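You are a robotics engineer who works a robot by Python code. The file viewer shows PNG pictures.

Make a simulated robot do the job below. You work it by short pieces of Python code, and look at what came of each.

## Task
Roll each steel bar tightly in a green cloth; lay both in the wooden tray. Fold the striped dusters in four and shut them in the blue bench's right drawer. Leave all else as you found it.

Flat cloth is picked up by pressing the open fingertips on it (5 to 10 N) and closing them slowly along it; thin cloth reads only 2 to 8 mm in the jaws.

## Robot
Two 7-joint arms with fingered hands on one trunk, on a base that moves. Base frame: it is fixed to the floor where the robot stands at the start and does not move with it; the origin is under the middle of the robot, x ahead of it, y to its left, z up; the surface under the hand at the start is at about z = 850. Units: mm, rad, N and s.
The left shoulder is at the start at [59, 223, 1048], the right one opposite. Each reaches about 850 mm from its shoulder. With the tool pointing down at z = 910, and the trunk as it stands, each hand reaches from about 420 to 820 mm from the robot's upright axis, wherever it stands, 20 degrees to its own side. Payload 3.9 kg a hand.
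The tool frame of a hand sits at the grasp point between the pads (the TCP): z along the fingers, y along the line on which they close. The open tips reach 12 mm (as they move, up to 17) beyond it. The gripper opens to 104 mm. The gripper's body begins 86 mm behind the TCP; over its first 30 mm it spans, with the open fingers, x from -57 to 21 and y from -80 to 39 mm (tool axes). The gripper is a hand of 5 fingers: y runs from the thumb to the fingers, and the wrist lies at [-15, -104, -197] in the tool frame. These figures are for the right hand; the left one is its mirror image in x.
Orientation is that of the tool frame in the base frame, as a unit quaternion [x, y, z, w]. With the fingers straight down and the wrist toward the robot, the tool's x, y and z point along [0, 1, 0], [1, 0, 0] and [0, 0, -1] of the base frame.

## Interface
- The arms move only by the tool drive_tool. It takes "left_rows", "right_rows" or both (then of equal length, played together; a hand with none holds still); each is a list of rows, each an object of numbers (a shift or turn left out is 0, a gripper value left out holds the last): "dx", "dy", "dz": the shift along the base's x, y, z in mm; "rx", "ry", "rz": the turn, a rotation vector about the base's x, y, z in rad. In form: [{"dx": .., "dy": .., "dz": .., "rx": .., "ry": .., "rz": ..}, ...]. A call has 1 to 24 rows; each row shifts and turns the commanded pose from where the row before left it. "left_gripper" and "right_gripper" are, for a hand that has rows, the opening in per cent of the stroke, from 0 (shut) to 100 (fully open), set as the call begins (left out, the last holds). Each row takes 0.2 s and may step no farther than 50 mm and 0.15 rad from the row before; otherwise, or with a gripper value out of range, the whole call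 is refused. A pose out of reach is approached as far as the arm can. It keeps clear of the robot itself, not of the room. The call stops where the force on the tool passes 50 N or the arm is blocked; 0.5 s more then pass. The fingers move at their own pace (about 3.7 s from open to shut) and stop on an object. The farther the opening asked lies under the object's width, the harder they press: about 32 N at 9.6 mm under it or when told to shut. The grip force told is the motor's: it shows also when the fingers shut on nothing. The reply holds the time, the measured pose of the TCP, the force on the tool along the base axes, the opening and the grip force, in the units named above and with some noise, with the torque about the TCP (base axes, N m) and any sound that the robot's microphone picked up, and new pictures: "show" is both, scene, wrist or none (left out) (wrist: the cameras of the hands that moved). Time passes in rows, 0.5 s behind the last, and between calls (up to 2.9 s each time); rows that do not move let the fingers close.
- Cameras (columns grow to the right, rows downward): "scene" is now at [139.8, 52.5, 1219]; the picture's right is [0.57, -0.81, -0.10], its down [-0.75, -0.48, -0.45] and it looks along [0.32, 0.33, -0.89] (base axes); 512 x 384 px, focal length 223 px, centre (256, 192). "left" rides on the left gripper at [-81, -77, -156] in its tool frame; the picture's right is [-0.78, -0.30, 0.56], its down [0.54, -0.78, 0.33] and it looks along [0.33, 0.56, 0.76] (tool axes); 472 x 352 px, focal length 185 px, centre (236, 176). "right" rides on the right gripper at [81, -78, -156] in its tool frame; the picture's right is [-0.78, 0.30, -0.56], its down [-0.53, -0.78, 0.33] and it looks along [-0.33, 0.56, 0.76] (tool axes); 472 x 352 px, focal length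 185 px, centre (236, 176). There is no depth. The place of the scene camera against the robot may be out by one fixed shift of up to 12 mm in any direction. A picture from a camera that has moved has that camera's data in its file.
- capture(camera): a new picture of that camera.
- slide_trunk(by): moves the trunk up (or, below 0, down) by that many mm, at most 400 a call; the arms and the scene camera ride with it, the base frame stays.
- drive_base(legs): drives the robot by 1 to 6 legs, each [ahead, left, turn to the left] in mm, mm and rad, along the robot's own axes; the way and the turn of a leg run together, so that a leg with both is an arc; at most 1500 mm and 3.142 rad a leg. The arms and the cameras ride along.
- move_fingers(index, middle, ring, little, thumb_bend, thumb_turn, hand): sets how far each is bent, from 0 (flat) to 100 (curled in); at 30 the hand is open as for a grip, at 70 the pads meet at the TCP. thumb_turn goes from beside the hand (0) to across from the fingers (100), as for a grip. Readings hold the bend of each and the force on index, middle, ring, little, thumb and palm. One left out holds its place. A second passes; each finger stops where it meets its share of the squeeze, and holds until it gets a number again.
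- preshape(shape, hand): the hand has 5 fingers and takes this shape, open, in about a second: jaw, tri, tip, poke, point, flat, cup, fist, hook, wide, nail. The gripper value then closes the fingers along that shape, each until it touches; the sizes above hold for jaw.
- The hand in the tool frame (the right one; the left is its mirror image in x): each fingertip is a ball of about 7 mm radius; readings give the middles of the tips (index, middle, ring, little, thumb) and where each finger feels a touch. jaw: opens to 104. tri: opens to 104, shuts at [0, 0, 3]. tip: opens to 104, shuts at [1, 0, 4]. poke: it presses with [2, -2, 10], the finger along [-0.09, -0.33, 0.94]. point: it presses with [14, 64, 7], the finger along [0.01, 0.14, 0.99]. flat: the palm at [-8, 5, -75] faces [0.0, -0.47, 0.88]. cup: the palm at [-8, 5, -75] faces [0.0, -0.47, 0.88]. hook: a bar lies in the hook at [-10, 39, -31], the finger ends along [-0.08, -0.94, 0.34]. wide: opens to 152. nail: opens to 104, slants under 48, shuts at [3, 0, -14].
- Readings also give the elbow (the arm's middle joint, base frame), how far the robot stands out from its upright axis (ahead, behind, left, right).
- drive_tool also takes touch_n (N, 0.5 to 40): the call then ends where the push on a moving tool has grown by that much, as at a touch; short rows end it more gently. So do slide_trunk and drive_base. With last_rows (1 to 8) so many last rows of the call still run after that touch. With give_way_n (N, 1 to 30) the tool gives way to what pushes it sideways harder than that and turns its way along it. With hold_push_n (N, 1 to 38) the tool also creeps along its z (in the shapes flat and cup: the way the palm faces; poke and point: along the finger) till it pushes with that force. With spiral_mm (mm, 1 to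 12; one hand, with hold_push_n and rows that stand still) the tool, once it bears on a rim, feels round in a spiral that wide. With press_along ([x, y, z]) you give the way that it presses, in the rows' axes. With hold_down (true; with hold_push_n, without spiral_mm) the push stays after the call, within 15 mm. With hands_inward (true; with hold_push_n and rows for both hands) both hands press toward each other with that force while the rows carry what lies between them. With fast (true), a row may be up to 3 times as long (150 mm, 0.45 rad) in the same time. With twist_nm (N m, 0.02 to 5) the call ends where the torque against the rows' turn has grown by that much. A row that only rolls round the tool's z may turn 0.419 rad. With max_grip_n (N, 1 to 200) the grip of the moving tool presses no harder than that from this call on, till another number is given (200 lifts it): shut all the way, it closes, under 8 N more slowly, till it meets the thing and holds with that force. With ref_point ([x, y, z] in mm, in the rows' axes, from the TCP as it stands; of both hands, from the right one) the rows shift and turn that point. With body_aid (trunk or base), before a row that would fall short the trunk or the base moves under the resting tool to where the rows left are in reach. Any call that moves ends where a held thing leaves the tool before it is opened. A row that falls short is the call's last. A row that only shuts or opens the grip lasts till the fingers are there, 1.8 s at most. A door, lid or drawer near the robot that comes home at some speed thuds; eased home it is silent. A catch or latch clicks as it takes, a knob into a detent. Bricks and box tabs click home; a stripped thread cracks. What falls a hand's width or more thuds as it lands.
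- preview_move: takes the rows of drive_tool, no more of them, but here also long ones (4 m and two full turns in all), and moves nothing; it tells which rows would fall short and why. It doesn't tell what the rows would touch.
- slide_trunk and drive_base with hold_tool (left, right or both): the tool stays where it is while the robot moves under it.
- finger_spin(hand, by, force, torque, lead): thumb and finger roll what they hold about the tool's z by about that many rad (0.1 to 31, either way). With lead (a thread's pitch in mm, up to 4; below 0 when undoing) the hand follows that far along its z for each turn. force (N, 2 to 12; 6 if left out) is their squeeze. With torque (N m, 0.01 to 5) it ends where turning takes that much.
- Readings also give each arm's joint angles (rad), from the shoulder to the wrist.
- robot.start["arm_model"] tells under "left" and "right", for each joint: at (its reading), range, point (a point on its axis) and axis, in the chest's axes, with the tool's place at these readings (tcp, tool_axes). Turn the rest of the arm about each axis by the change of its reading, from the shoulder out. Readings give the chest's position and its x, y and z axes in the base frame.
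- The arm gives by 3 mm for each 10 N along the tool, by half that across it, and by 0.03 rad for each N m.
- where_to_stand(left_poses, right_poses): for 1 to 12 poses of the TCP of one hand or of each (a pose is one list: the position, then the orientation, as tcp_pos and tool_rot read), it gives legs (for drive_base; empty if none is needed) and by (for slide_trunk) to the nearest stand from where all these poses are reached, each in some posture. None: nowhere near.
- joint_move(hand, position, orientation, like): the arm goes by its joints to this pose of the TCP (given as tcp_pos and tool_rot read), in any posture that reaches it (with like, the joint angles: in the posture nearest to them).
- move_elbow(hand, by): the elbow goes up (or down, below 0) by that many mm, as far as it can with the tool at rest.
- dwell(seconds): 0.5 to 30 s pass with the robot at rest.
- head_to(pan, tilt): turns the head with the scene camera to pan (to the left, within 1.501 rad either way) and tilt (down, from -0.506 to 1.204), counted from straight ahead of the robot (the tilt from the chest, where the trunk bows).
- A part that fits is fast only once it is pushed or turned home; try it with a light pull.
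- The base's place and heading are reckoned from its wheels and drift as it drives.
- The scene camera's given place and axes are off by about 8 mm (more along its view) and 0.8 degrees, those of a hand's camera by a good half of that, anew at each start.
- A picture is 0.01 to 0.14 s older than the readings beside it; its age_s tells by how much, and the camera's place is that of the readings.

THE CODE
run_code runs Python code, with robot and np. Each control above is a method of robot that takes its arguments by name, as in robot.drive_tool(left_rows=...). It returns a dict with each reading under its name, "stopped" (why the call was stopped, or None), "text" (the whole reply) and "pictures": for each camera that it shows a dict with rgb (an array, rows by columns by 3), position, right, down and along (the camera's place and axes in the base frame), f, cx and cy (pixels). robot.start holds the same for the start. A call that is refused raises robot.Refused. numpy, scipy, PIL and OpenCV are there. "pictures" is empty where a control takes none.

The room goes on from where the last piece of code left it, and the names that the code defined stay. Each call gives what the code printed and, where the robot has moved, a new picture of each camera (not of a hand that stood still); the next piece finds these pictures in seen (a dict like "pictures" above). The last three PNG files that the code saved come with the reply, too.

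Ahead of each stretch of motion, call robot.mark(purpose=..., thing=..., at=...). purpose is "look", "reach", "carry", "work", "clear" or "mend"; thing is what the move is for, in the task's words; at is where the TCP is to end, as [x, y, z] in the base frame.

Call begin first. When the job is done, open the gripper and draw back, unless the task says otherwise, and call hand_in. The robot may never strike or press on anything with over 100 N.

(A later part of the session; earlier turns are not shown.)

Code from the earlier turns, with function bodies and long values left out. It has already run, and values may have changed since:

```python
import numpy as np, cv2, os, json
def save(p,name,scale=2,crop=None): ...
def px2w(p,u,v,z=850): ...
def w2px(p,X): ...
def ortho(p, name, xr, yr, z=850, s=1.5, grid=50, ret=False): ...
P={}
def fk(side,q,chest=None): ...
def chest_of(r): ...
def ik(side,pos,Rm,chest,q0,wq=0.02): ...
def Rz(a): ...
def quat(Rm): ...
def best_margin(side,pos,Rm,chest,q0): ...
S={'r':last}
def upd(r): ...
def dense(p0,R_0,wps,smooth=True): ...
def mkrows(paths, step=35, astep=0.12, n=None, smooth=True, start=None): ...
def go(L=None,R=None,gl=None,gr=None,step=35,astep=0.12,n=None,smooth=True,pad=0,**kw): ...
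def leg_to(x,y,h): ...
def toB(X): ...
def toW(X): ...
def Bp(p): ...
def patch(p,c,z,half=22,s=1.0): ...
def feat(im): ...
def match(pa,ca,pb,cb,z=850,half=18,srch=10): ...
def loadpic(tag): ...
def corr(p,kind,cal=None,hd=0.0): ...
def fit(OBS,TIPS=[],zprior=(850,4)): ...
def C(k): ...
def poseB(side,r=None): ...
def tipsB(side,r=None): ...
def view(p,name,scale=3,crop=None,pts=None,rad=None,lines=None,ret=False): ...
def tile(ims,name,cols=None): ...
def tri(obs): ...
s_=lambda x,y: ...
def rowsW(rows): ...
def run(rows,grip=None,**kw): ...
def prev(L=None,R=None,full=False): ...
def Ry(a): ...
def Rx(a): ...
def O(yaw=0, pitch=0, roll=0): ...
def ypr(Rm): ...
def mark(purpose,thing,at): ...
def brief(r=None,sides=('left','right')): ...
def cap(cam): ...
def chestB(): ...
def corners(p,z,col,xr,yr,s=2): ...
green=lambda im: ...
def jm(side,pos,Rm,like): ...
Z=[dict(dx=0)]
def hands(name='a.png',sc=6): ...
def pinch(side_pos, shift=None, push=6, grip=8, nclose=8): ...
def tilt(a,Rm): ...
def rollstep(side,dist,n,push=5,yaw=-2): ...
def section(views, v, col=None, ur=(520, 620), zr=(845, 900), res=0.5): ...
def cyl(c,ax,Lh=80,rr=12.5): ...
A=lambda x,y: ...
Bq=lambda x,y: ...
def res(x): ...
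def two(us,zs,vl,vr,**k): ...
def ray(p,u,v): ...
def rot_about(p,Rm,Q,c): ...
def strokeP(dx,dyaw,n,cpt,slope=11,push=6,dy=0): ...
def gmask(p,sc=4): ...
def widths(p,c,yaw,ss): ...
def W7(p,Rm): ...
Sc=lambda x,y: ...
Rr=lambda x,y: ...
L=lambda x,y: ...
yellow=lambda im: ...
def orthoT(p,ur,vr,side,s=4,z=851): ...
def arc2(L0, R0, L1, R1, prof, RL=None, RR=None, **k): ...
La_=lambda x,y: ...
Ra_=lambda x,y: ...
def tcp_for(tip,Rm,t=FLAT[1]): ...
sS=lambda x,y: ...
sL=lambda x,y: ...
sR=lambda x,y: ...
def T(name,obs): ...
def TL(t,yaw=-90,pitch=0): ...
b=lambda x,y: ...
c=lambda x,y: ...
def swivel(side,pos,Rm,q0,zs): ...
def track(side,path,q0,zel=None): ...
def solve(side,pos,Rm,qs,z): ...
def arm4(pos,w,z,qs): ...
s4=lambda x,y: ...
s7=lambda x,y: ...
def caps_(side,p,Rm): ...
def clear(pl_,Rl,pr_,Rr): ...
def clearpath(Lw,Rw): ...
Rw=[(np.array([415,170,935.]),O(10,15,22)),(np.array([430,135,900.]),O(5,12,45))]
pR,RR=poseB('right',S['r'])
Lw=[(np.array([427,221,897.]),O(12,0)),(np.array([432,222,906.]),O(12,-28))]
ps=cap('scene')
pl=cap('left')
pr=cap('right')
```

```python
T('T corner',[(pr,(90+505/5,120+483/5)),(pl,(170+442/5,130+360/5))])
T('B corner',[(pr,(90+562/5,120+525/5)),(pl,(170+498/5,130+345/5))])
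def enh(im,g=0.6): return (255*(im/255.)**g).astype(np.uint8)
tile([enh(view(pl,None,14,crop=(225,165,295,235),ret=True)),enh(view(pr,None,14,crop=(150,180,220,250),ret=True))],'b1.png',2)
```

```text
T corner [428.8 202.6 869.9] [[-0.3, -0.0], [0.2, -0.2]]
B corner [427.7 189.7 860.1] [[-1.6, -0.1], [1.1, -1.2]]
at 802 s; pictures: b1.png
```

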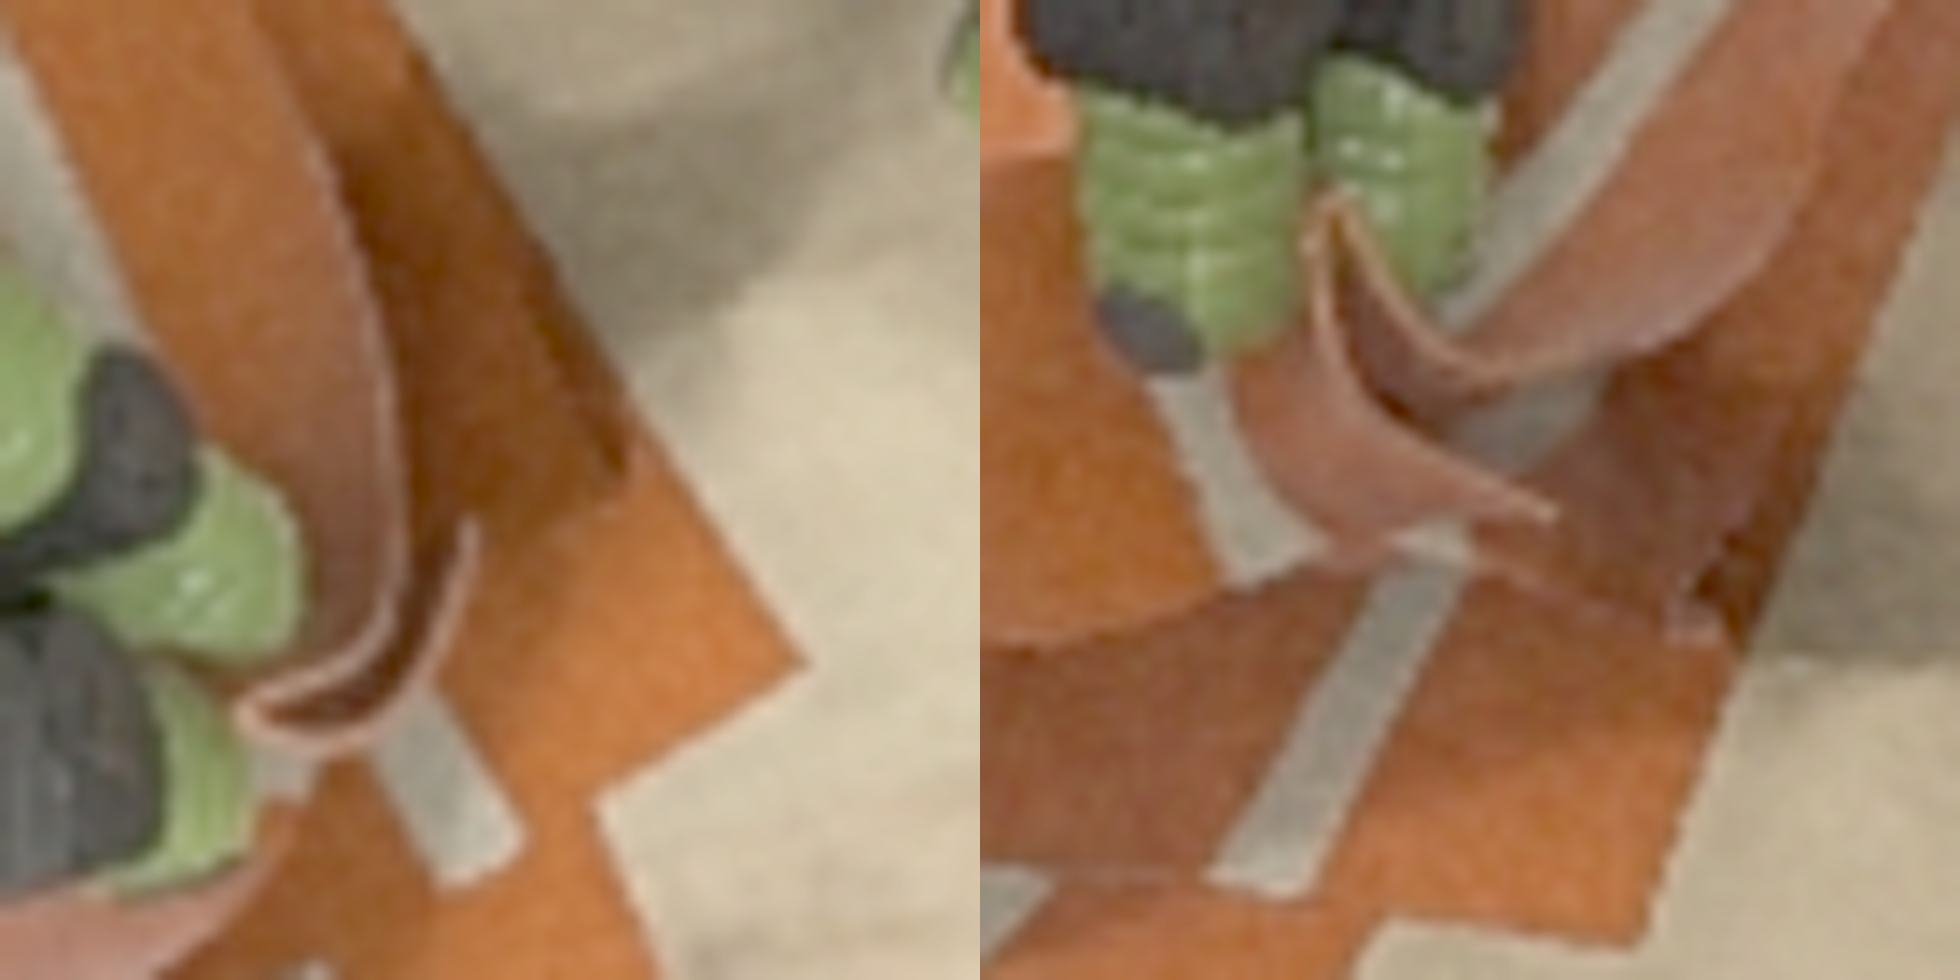

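View /workdir/runs/start0/b1.png

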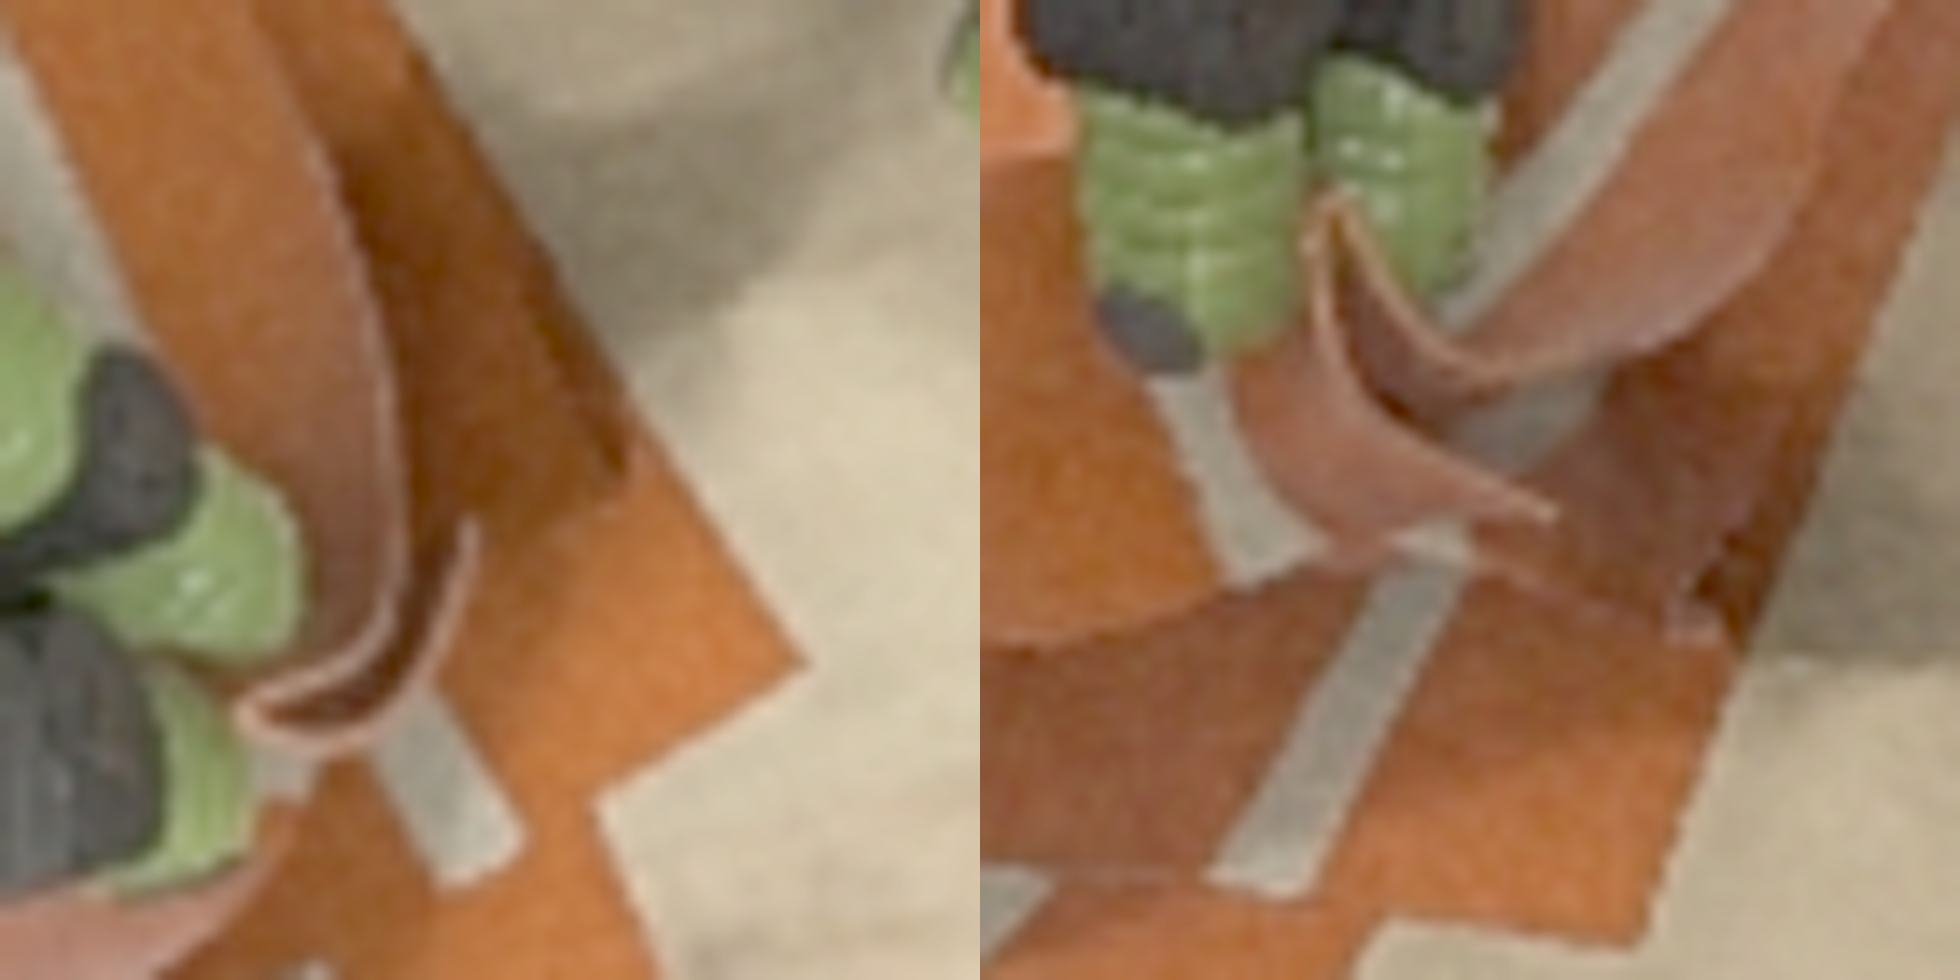

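```python
Lw=[(np.array([421,222,926.]),O(10,-28))]
Rw=[(np.array([424,168,893.]),O(3,8,52))]
clearpath(Lw,Rw); clearpath(Lw,[(np.array([420,208,895.]),O(3,8,52))]); prev(L=Lw,R=Rw)
go(L=Lw,R=Rw,step=10,pad=1)
brief(); print(tipsB('left').round()); print(tipsB('right').round())
ps=cap('scene'); pl=cap('left'); pr=cap('right')
tile([enh(view(pl,None,8,crop=(210,150,330,270),ret=True),.7),enh(view(pr,None,8,crop=(150,150,270,270),ret=True),.7)],'a_lr.png',2)
```

```text
clear [(np.float64(27.7), 5, 5)]
clear [(np.float64(-4.6), 5, 5)]
PREV: every row is in reach
t 803.9 stopped: None
  left [421.3 223.4 926. ] [ 10.2 -28.1   0.3] F [ 0.2 -0.6 -0.2] gap 0.0 grip 11.1 ff [0.0, 0.0, 0.0, 0.0, 0.0, 0.0] elb [ 226.  453. 1060.] m 0.19 j6
  right [423.3 168.2 893.1] [ 3.4  7.9 51.8] F [-0.2 -0.4  0.2] gap 24.1 grip 0.1 ff [0.1, 0.0, 0.0, 0.1, 0.0, 0.1] elb [ 195. -280.  950.] m 0.68 j4
[[424. 214. 921.]
 [420. 232. 918.]
 [443. 253. 986.]
 [442. 265. 991.]
 [412. 223. 925.]]
[[442. 179. 900.]
 [444. 167. 886.]
 [418. 110. 906.]
 [417.  96. 901.]
 [405. 169. 888.]]
at 804 s; pictures: scene, right, left, a_lr.png
```

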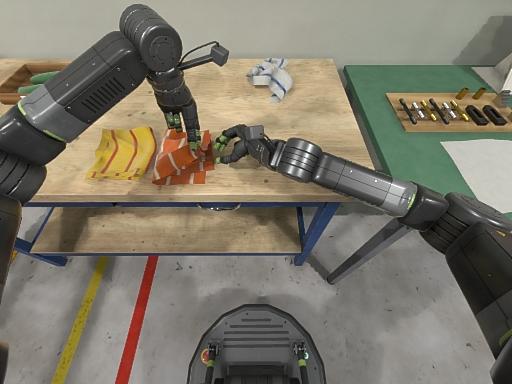

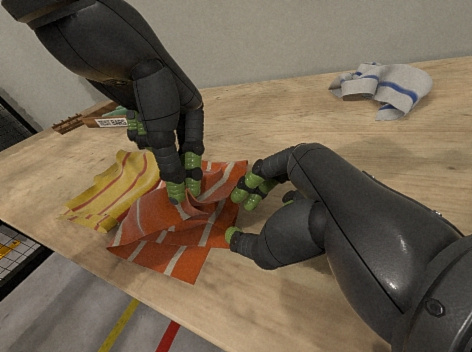

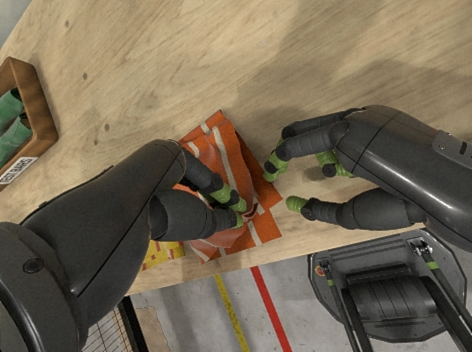

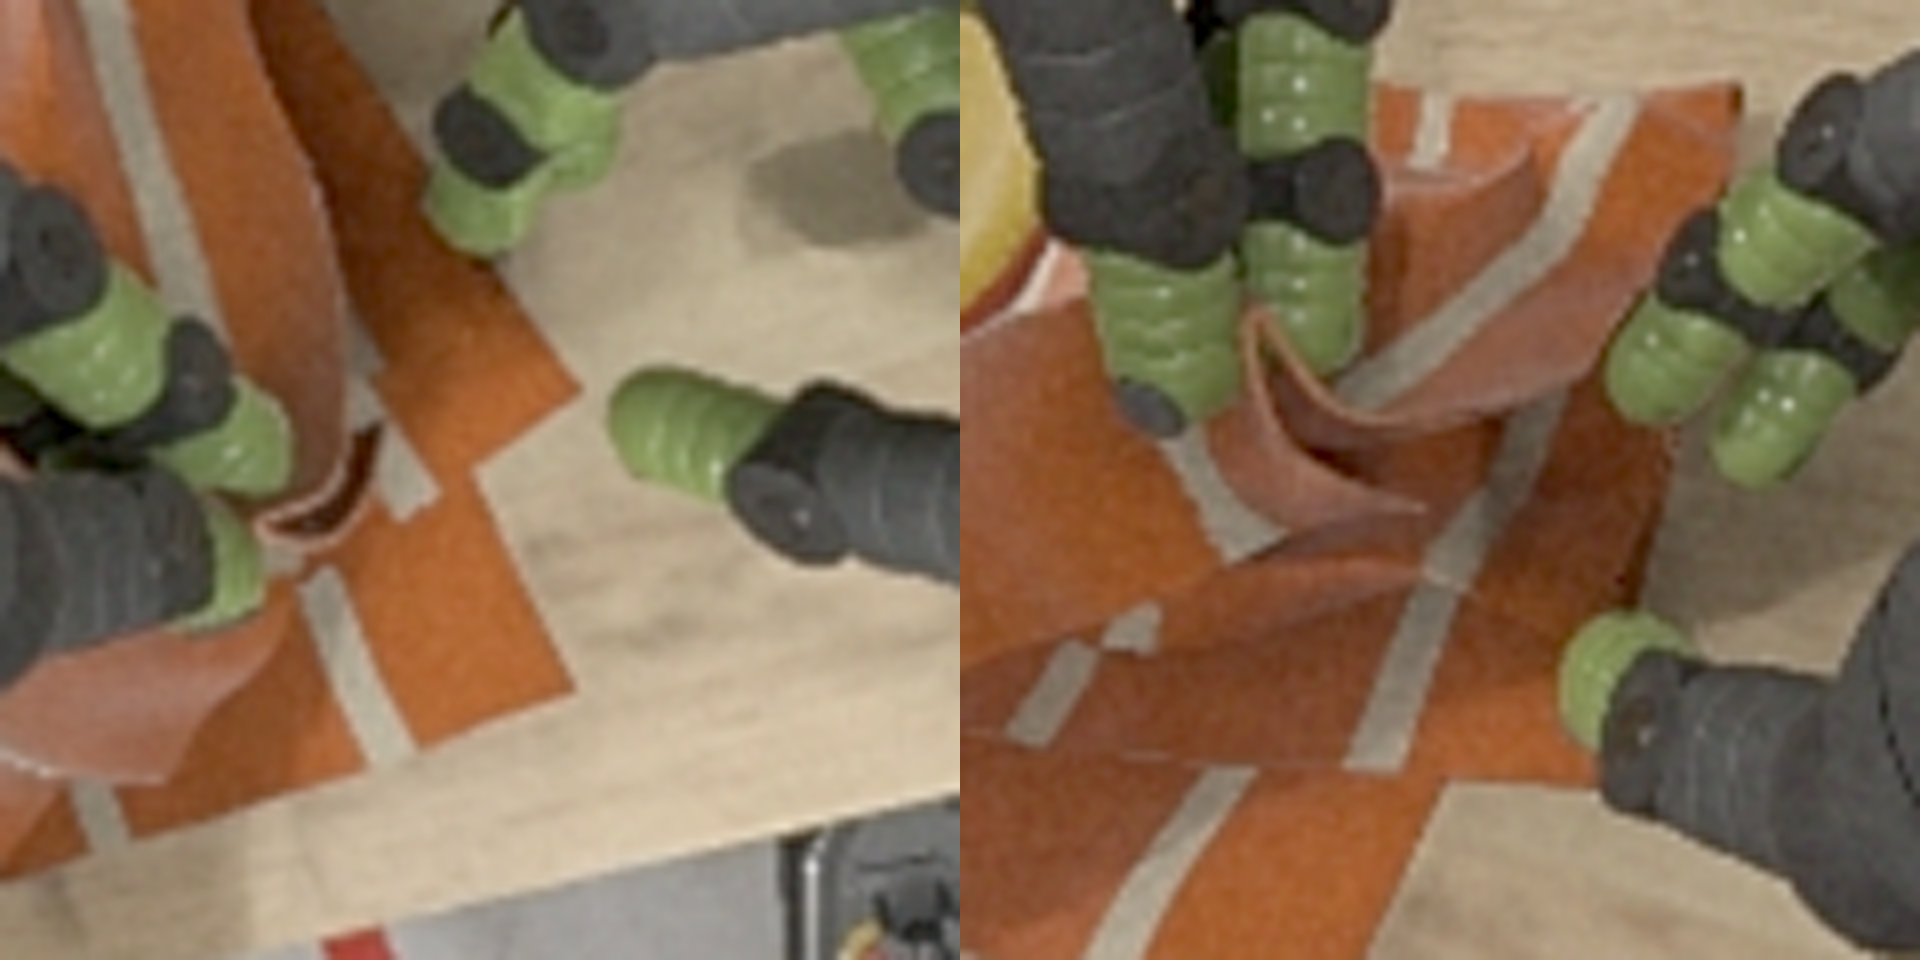

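```python
T('T corner',[(pr,(150+467/8,150+510/8)),(pl,(210+380/8,150+425/8))])
T('crest',[(pr,(150+297/8,150+312/8)),(pl,(210+258/8,150+524/8))])
# far-wall edge: match by closest approach
def curve_tri(pa,A,pb,Bc):
    Bc=np.array(Bc,float); t=np.linspace(0,len(Bc)-1,200); Bi=np.stack([np.interp(t,np.arange(len(Bc)),Bc[:,k]) for k in (0,1)],1)
    out=[]
    for a in A:
        d1=ray(pa,*a); d1=d1/np.linalg.norm(d1); best=None
        for b in Bi:
            d2=ray(pb,*b); d2=d2/np.linalg.norm(d2)
            s=np.linalg.lstsq(np.stack([d1,-d2],1),pb['position']-pa['position'],rcond=None)[0]
            X1=pa['position']+s[0]*d1; X2=pb['position']+s[1]*d2; e=np.linalg.norm(X1-X2)
            if best is None or e<best[0]: best=(e,(X1+X2)/2)
        out.append(np.r_[best[1],best[0]].round(1))
    return np.array(out)
A=[(150+(x-960)/8,150+y/8) for x,y in [(1320,395),(1370,425),(1450,420),(1550,385),(1610,340)]]
Bc=[(210+x/8,150+y/8) for x,y in [(265,520),(320,485),(347,430),(342,300),(320,190),(280,100),(245,0)]]
print(curve_tri(pr,A,pl,Bc))
A=[(150+(x-960)/8,150+y/8) for x,y in [(1255,390),(1290,450),(1350,490)]]
Bc=[(210+x/8,150+y/8) for x,y in [(258,526),(305,547),(345,520),(375,470),(380,425)]]
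print(curve_tri(pr,A,pl,Bc))
```

```text
T corner [416.9 205.  890.5] [[-1.3, 0.0], [0.8, -1.0]]
crest [414.9 212.1 930.2] [[-0.9, -0.0], [0.5, -0.7]]
[[4.149e+02 2.083e+02 9.159e+02 1.000e-01]
 [4.182e+02 2.066e+02 9.066e+02 0.000e+00]
 [4.296e+02 2.053e+02 8.942e+02 1.000e-01]
 [4.515e+02 2.054e+02 8.766e+02 2.000e-01]
 [4.755e+02 2.102e+02 8.600e+02 0.000e+00]]
[[408.9 210.6 923.3   0. ]
 [408.3 209.9 912.8   0. ]
 [410.9 207.2 902.2   0. ]]
at 804 s; pictures: none, as the robot has not moved
```

```python
Rr=O(3,8,52)
Rw=[(np.array([411,182,878.]),Rr),(np.array([410,207,877.]),Rr),(np.array([411,208,895.]),Rr)]
prev(R=Rw)
mark('mend','orange striped duster',[413,208,897])
go(R=Rw,gr=18,step=9,pad=1)
brief(); print(tipsB('right').round())
ps=cap('scene'); pl=cap('left'); pr=cap('right')
tile([enh(view(pl,None,8,crop=(210,150,330,270),ret=True),.7),enh(view(pr,None,8,crop=(170,150,290,270),ret=True),.7)],'a_lr.png',2)
```

```text
PREV: every row is in reach
t 806.1 stopped: None
  left [421.2 223.2 926.4] [ 10.1 -28.2   0.3] F [-0.6  0.4  1.3] gap 0.0 grip 11.3 ff [0.0, 0.0, 0.0, 0.0, 0.1, 0.0] elb [ 226.  452. 1060.] m 0.19 j6
  right [411.4 208.  894.7] [ 2.9  8.2 52.2] F [ 1.  -0.8 -1.6] gap 20.7 grip 0.1 ff [0.0, 0.0, 0.1, 0.1, 0.0, 0.0] elb [ 202. -245.  936.] m 0.70 j4
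[[427. 217. 902.]
 [429. 206. 887.]
 [406. 149. 908.]
 [405. 136. 902.]
 [394. 210. 891.]]
at 806 s; pictures: scene, right, a_lr.png
```

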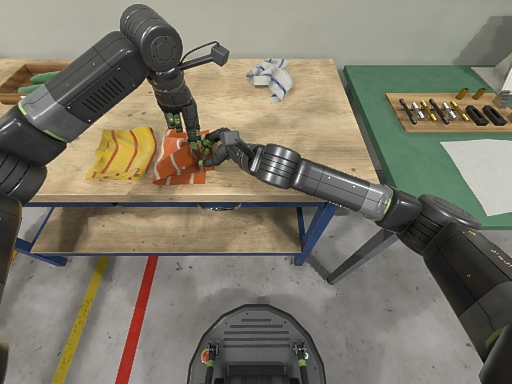

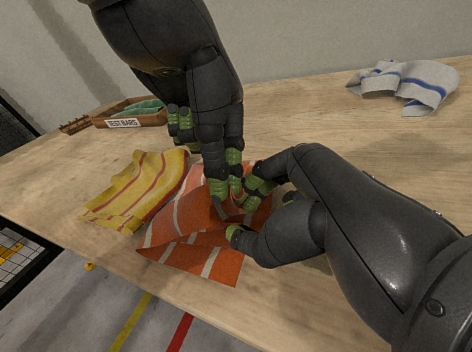

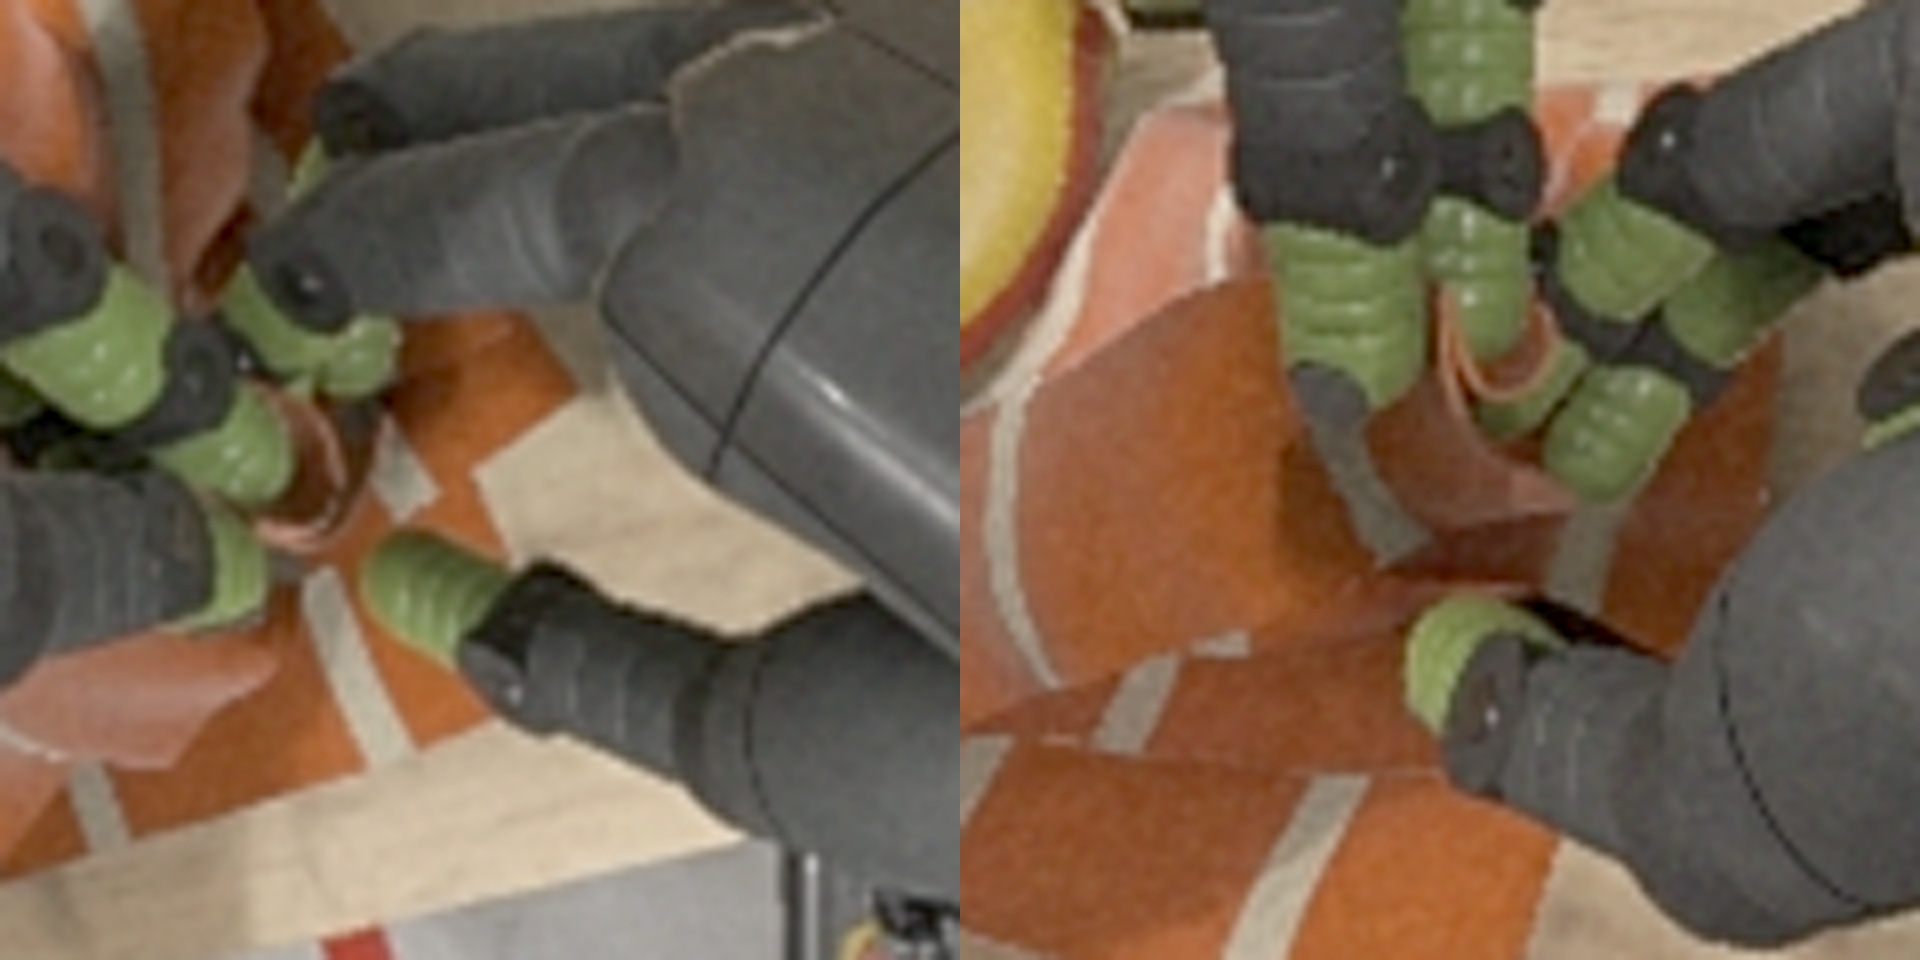

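```python
run({'right':[dict(dx=1,dy=1,dz=0),dict(dx=0),dict(dx=0),dict(dx=0)]},{'right':0},max_grip_n=11)
brief(); print(S['r']['right_fingertips'])
pl=cap('left'); pr=cap('right')
tile([enh(view(pl,None,8,crop=(210,150,330,270),ret=True),.7),enh(view(pr,None,8,crop=(170,150,290,270),ret=True),.7)],'a_lr.png',2)
```

```text
t 807.6 stopped: None
  left [420.7 223.3 926.2] [ 10.1 -28.3   0.3] F [-2.6  0.7  2.1] gap 0.0 grip 10.8 ff [0.0, 0.0, 0.0, 0.0, 0.0, 0.0] elb [ 226.  453. 1060.] m 0.19 j6
  right [413.1 208.7 894.1] [ 2.8  8.1 52. ] F [ 2.5 -1.2  0.1] gap 0.0 grip 0.0 ff [0.0, 0.1, 0.0, 0.0, 0.1, 0.0] elb [ 202. -244.  936.] m 0.71 j4
[[9.2, 11.5, 4.4], [-9.1, 0.9, 4.9], [-24.7, -6.5, -54.5], [-36.8, -9.0, -62.1], [0.2, -9.3, 3.1]]
at 808 s; pictures: scene, right, a_lr.png
```

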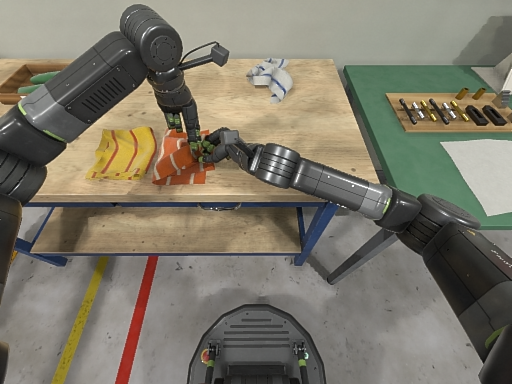

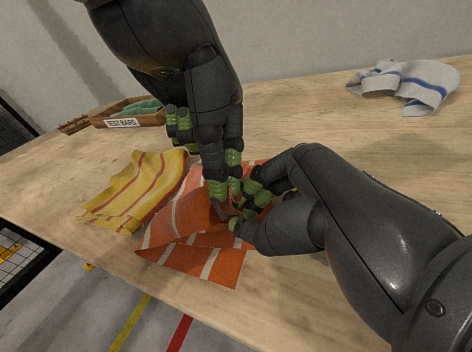

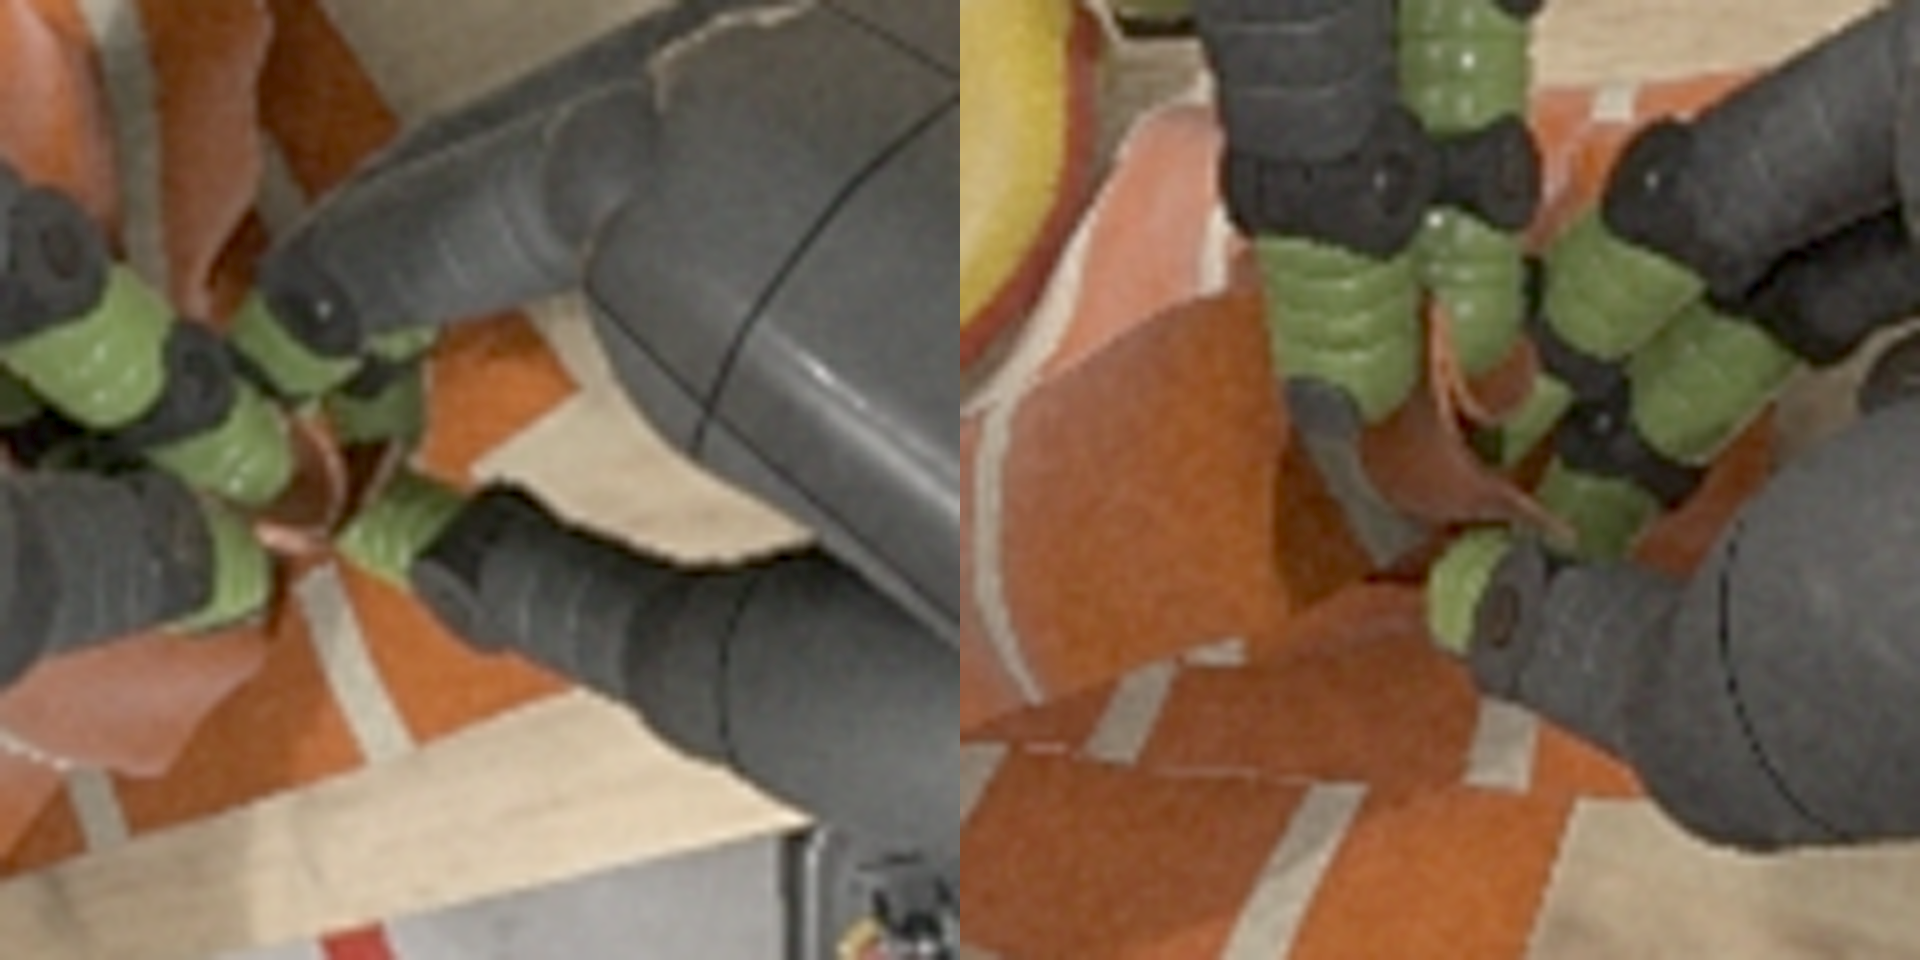

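```python
run({'left':[dict(dx=-2,dz=1),dict(dx=-3,dz=2),dict(dx=-2,dz=2),dict(dx=-1,dz=4),dict(dz=8,dy=2),dict(dz=14,dy=6),dict(dz=14,dy=12)],
     'right':[dict(dx=0),dict(dx=0),dict(dx=0),dict(dy=1,dz=1),dict(dy=1,dz=2),dict(dx=0),dict(dx=0)]},{'left':16,'right':0},max_grip_n=11)
brief(); print(S['r']['right_fingertips'])
pl=cap('left'); pr=cap('right')
tile([enh(view(pl,None,6,crop=(210,130,370,290),ret=True),.7),enh(view(pr,None,8,crop=(170,150,290,270),ret=True),.7)],'a_lr.png',2)
```

```text
t 810.0 stopped: None
  left [413.3 243.1 971.1] [ 10.2 -28.1   0.3] F [ 0.  -0.4 -0.3] gap 18.4 grip 0.0 ff [0.0, 0.0, 0.2, 0.0, 0.0, 0.1] elb [ 219.  472. 1103.] m 0.19 j6
  right [412.2 211.3 897.9] [ 2.9  8.2 52.2] F [-0.1 -0.4  0.2] gap 0.0 grip 10.8 ff [0.0, 0.0, 0.0, 0.0, 0.0, 0.0] elb [ 204. -243.  937.] m 0.70 j4
[[8.5, 10.6, 4.1], [-9.7, -4.7, 1.9], [-25.0, -4.2, -65.6], [-37.4, -5.1, -71.9], [1.5, 0.4, 2.4]]
at 810 s; pictures: scene, right, left, a_lr.png
```

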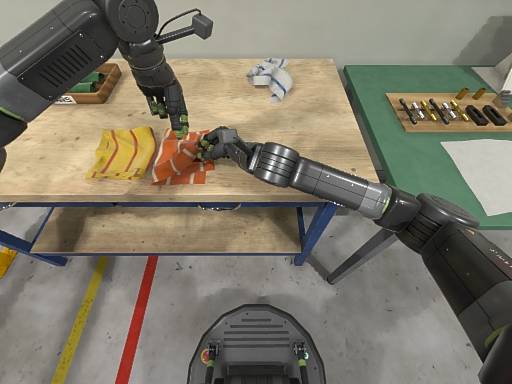

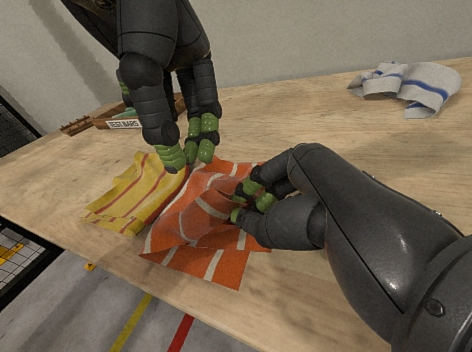

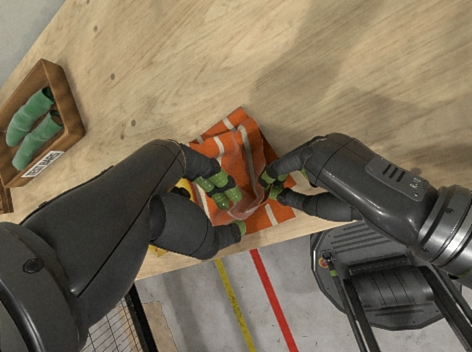

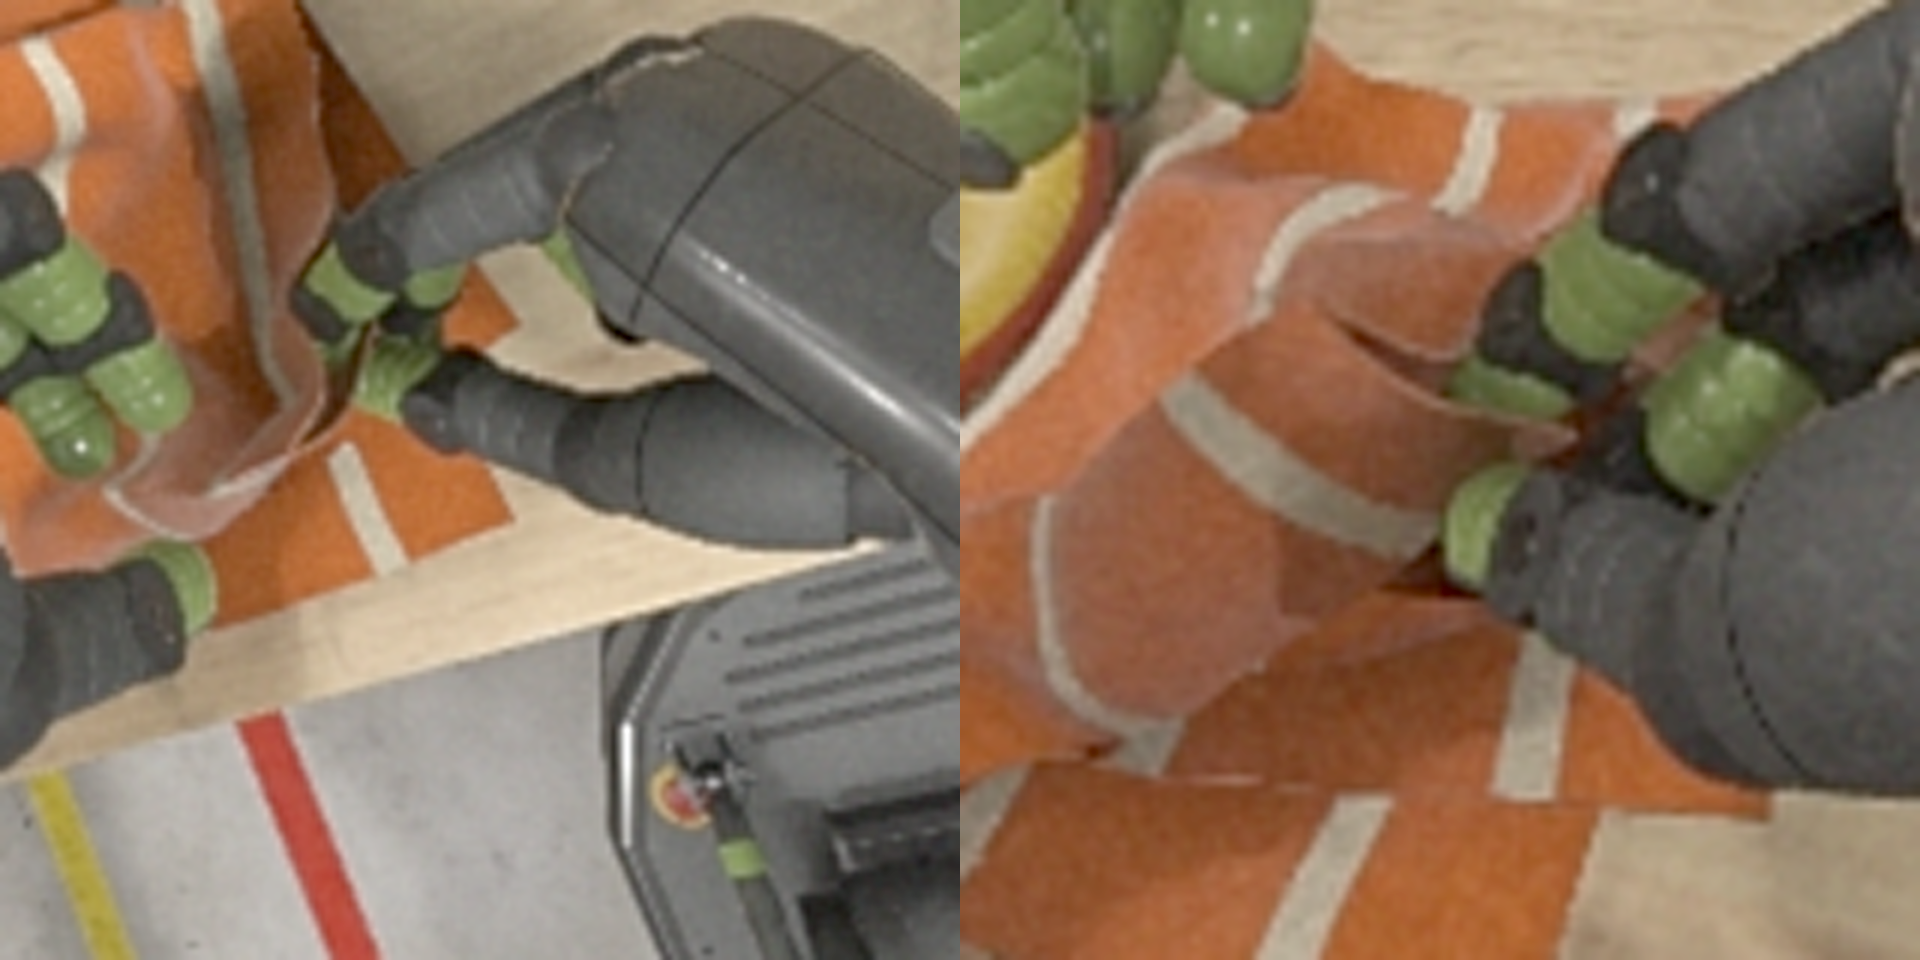

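```python
pL,RL=poseB('left',S['r'])
Rw=[(np.array([385,200,897.]),O(3,12,50)),(np.array([358,186,880.]),O(3,18,48))]
Lw=[(pL+[5,15,10],O(5,-20)),(pL+[10,25,15],O(0,-10))]
prev(L=Lw,R=Rw); clearpath(Lw,Rw)
mark('mend','orange striped duster',[358,186,880])
go(L=Lw,R=Rw,step=9,pad=1)
brief(); print(S['r']['right_fingertips'])
ps=cap('scene'); pl=cap('left'); pr=cap('right')
tile([view(pl,None,5,crop=(170,90,370,290),ret=True),view(pr,None,5,crop=(110,110,310,310),ret=True)],'a_lr.png',2)
tile([orthoT(p,(310,600),(160,400),[],s=2.7,z=854) for p in (ps,pl,pr)],'a_o.png',3)
```

```text
PREV: every row is in reach
clear [(np.float64(39.2), 5, 5), (np.float64(62.8), 5, 4)]
t 812.2 stopped: None
  left [422.9 267.3 986.4] [-0.  -9.9  0.1] F [ 0.2 -0.4 -0.5] gap 18.4 grip 0.1 ff [0.1, 0.0, 0.0, 0.0, 0.0, 0.0] elb [ 186.  515. 1101.] m 0.37 j6
  right [357.5 186.1 880.4] [ 3.1 17.8 47.9] F [0.  0.1 0.1] gap 0.0 grip 11.5 ff [0.0, 0.0, 0.1, 0.0, 0.0, 0.1] elb [ 166. -269.  905.] m 0.47 j4
[[8.5, 10.6, 4.1], [-9.7, -4.7, 1.9], [-24.9, -4.5, -65.6], [-37.4, -5.1, -71.9], [1.5, 0.4, 2.4]]
at 812 s; pictures: scene, right, left, a_lr.png, a_o.png
```

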